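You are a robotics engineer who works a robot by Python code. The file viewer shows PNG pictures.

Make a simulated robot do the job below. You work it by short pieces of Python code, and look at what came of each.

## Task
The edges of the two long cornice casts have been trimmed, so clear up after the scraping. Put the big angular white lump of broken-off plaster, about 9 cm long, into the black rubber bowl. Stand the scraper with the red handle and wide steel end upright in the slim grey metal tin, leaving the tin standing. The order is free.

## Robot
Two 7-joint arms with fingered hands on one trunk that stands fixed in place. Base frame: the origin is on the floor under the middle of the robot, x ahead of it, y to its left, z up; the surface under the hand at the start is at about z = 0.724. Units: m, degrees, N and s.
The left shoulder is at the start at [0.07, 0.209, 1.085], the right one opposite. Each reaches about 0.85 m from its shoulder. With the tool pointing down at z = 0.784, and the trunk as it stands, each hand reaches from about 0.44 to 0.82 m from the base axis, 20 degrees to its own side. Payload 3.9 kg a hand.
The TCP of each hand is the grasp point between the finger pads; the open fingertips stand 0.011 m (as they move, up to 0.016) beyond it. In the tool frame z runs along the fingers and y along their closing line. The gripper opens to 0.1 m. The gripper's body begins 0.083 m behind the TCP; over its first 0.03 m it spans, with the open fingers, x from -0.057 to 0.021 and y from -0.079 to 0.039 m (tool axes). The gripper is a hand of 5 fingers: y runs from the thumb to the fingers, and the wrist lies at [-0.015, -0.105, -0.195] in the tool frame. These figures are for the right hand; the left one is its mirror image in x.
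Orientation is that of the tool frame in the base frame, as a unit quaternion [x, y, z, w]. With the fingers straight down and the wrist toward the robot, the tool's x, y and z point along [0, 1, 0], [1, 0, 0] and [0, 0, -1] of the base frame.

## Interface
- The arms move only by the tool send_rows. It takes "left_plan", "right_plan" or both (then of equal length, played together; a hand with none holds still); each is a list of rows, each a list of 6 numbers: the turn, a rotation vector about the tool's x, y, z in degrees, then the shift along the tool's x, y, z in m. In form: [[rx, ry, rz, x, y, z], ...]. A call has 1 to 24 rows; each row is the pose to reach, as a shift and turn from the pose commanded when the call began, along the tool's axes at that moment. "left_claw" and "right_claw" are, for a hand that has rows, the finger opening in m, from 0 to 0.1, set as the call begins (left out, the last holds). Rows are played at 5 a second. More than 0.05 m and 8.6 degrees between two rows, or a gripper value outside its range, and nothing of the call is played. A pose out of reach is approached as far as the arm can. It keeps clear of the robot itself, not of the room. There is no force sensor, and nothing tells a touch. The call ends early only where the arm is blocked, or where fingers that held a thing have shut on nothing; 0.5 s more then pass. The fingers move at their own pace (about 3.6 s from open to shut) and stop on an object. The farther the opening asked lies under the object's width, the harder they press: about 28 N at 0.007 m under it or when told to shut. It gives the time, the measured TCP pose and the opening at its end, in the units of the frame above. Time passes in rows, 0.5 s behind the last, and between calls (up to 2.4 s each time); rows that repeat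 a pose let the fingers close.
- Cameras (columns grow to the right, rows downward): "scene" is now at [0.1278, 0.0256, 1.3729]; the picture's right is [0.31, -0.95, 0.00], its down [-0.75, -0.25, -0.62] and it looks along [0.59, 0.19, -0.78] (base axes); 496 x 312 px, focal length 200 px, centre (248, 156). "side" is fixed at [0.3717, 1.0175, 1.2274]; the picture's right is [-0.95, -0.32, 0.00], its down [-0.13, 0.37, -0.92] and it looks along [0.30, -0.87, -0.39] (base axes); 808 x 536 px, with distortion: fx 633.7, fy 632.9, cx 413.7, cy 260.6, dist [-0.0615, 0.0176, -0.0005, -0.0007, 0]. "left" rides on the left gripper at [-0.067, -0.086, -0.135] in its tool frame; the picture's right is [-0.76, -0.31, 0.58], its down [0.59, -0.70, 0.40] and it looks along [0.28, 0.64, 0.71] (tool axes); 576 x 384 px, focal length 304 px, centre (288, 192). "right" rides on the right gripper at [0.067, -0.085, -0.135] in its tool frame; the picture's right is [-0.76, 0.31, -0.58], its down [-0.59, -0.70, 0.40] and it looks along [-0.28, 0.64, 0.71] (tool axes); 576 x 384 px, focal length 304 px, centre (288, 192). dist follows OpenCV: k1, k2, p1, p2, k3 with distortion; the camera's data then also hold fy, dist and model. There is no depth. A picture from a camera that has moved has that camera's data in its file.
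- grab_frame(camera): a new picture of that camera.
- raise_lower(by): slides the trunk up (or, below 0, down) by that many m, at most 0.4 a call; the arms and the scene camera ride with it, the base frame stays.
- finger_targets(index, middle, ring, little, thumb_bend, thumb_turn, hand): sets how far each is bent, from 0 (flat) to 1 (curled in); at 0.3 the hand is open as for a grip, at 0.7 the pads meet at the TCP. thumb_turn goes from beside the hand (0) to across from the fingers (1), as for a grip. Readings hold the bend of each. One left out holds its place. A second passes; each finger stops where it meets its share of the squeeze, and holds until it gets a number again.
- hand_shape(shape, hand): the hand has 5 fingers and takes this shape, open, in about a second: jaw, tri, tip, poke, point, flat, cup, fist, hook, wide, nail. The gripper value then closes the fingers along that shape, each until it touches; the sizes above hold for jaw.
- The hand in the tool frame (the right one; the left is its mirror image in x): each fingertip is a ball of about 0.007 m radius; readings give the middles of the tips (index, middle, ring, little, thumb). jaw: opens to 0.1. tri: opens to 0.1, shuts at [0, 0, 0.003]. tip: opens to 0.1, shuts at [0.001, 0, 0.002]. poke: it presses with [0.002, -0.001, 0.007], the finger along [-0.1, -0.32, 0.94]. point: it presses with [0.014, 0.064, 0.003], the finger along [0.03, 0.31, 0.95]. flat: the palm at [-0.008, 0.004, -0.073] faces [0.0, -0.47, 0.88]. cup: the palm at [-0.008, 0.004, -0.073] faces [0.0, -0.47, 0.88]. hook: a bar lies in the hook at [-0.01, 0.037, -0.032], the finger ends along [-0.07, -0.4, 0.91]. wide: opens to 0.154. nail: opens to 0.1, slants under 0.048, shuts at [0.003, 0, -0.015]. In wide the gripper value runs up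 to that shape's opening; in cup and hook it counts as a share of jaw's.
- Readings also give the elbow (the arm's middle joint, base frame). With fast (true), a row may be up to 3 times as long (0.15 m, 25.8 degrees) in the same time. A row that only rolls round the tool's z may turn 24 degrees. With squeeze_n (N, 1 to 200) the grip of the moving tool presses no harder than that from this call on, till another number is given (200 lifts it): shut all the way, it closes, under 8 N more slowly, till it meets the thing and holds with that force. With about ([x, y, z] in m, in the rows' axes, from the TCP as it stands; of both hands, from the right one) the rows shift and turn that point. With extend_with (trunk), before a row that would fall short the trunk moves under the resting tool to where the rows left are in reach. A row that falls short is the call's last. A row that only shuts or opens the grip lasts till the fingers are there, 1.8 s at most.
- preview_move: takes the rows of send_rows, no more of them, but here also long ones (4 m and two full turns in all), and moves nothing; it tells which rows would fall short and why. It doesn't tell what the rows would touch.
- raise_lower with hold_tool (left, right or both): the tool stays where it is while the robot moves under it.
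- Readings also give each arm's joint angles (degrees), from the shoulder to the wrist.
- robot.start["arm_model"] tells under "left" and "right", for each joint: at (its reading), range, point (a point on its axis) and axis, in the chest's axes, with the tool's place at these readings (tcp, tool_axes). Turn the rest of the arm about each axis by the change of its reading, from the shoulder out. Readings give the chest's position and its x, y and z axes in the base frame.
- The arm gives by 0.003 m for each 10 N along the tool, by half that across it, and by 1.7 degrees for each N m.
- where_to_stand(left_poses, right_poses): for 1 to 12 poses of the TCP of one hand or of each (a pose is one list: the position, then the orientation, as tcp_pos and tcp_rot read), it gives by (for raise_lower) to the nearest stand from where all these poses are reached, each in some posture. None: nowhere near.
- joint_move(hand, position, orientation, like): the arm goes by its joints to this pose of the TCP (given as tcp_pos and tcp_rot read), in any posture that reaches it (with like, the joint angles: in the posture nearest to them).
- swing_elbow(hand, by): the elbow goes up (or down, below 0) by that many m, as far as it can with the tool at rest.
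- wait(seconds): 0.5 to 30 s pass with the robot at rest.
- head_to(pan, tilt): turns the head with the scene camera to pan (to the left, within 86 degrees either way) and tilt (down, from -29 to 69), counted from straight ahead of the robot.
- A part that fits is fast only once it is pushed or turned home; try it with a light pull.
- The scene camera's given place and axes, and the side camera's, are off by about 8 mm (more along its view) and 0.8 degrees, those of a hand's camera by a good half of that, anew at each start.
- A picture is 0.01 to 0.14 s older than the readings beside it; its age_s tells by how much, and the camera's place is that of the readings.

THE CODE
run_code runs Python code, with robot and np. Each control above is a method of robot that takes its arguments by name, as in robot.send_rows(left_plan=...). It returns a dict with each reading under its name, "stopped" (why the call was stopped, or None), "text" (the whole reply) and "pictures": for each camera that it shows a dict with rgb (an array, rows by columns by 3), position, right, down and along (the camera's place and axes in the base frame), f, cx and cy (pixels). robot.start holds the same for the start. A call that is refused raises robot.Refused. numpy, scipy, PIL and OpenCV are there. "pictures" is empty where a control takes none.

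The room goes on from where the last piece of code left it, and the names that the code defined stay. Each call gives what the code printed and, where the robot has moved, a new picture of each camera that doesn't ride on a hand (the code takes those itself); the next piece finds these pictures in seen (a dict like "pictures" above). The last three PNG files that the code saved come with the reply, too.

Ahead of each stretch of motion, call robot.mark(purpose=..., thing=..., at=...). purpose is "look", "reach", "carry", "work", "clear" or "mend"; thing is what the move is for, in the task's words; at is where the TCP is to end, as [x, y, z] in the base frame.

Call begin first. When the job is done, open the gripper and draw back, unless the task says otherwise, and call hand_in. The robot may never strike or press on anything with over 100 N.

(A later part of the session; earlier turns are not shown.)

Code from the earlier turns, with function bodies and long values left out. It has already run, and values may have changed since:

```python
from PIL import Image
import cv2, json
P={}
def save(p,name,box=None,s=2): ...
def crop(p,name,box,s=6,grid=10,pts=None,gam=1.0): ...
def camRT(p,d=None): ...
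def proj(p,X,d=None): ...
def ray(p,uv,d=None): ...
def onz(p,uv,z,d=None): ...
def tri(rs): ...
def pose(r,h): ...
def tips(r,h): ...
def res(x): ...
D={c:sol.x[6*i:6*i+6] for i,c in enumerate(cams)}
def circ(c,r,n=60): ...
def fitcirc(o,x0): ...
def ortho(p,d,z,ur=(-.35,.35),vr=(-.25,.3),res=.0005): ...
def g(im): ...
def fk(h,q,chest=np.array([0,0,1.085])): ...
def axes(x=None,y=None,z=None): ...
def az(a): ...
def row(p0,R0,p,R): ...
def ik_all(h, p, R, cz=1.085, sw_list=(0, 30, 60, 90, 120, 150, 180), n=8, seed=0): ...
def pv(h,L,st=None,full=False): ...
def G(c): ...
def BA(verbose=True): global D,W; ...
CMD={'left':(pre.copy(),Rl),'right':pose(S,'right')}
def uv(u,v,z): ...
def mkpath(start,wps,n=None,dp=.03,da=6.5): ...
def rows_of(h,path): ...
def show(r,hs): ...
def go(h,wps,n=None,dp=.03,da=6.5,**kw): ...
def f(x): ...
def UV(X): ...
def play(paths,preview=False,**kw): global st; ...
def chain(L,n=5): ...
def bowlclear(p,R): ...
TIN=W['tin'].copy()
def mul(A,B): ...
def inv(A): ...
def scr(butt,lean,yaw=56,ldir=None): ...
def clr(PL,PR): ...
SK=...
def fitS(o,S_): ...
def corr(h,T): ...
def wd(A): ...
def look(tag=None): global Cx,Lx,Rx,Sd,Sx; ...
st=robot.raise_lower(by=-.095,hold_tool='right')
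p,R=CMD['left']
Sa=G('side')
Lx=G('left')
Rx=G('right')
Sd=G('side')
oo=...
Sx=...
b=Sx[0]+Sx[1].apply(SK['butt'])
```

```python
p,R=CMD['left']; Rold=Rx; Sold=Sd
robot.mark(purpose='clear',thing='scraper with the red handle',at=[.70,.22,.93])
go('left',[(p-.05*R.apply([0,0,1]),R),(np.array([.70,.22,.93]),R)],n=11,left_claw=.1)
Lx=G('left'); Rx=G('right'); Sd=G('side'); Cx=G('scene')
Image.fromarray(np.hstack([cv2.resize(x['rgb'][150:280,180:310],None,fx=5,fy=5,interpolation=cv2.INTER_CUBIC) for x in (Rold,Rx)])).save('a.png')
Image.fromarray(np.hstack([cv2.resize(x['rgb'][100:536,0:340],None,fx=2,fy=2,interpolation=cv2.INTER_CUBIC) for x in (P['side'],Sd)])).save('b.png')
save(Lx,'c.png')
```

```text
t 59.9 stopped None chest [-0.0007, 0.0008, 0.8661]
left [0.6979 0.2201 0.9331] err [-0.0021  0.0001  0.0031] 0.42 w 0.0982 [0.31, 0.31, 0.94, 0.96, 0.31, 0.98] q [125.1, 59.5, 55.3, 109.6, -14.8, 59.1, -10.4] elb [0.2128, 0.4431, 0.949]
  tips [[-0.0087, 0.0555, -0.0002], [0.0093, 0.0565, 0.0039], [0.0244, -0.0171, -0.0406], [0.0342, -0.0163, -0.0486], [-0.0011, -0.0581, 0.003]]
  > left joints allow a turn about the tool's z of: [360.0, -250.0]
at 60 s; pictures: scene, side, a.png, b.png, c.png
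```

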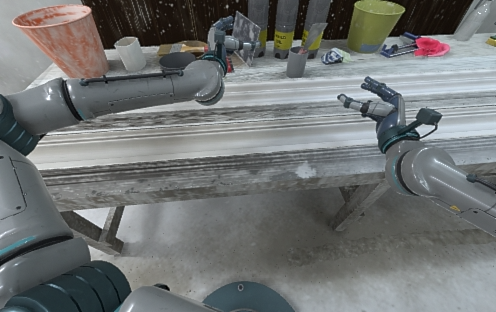

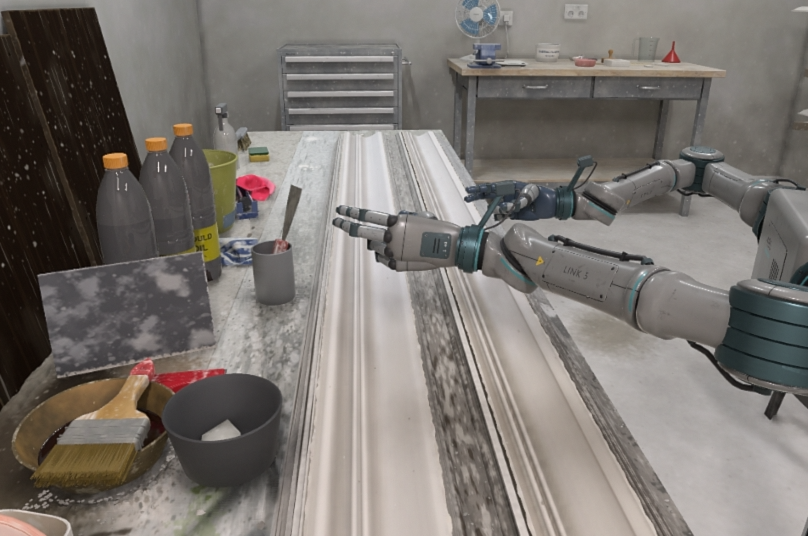

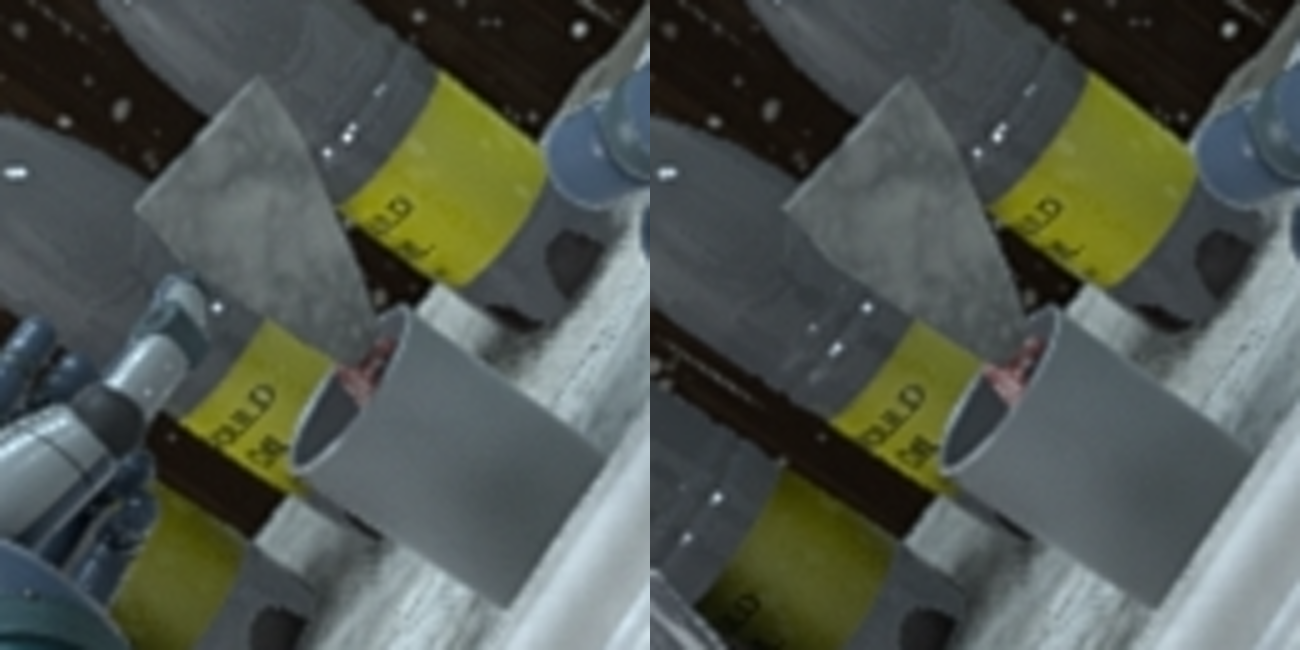

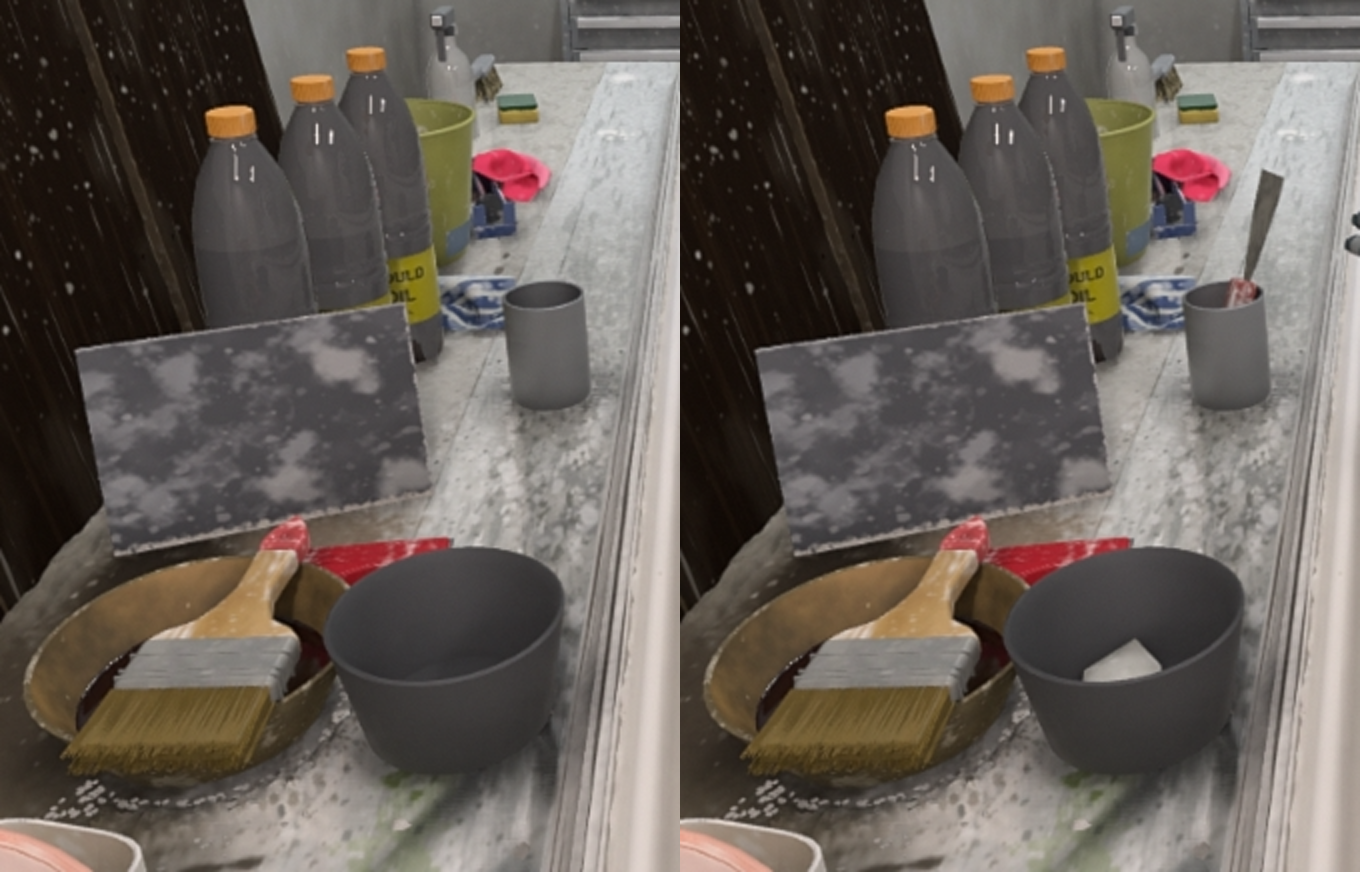

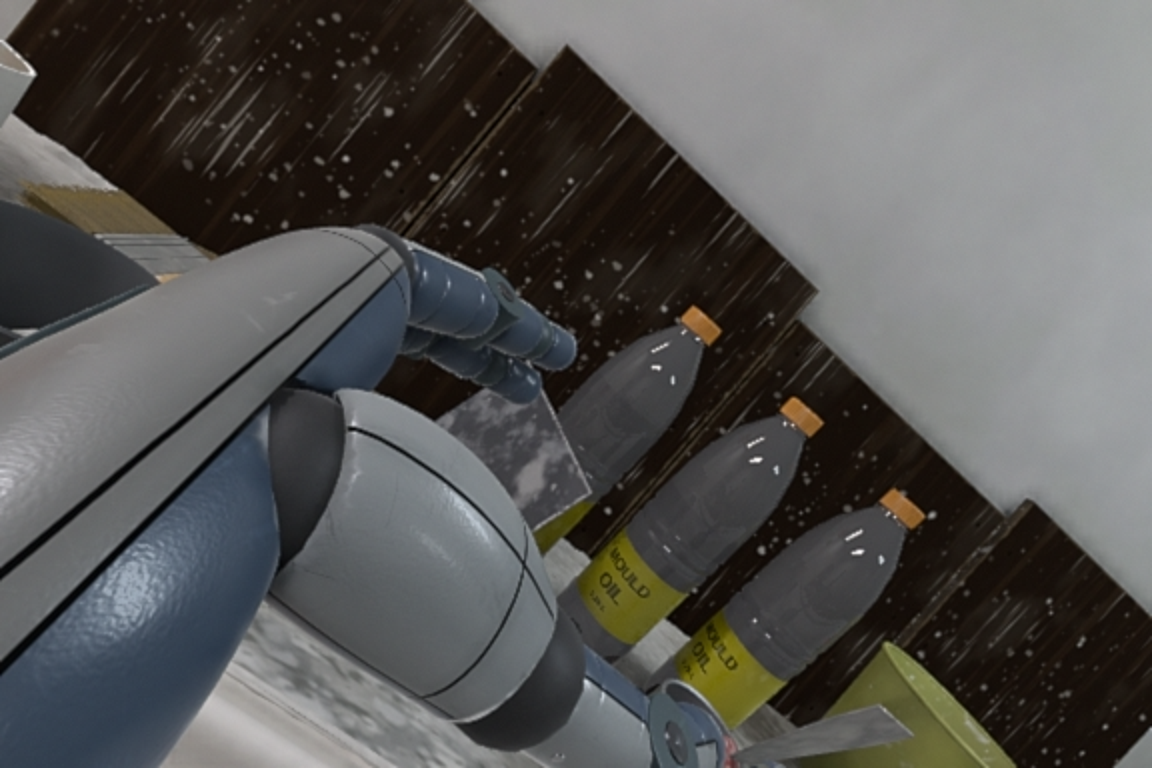

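Request:
hand_in()

```text
Handed in.
```

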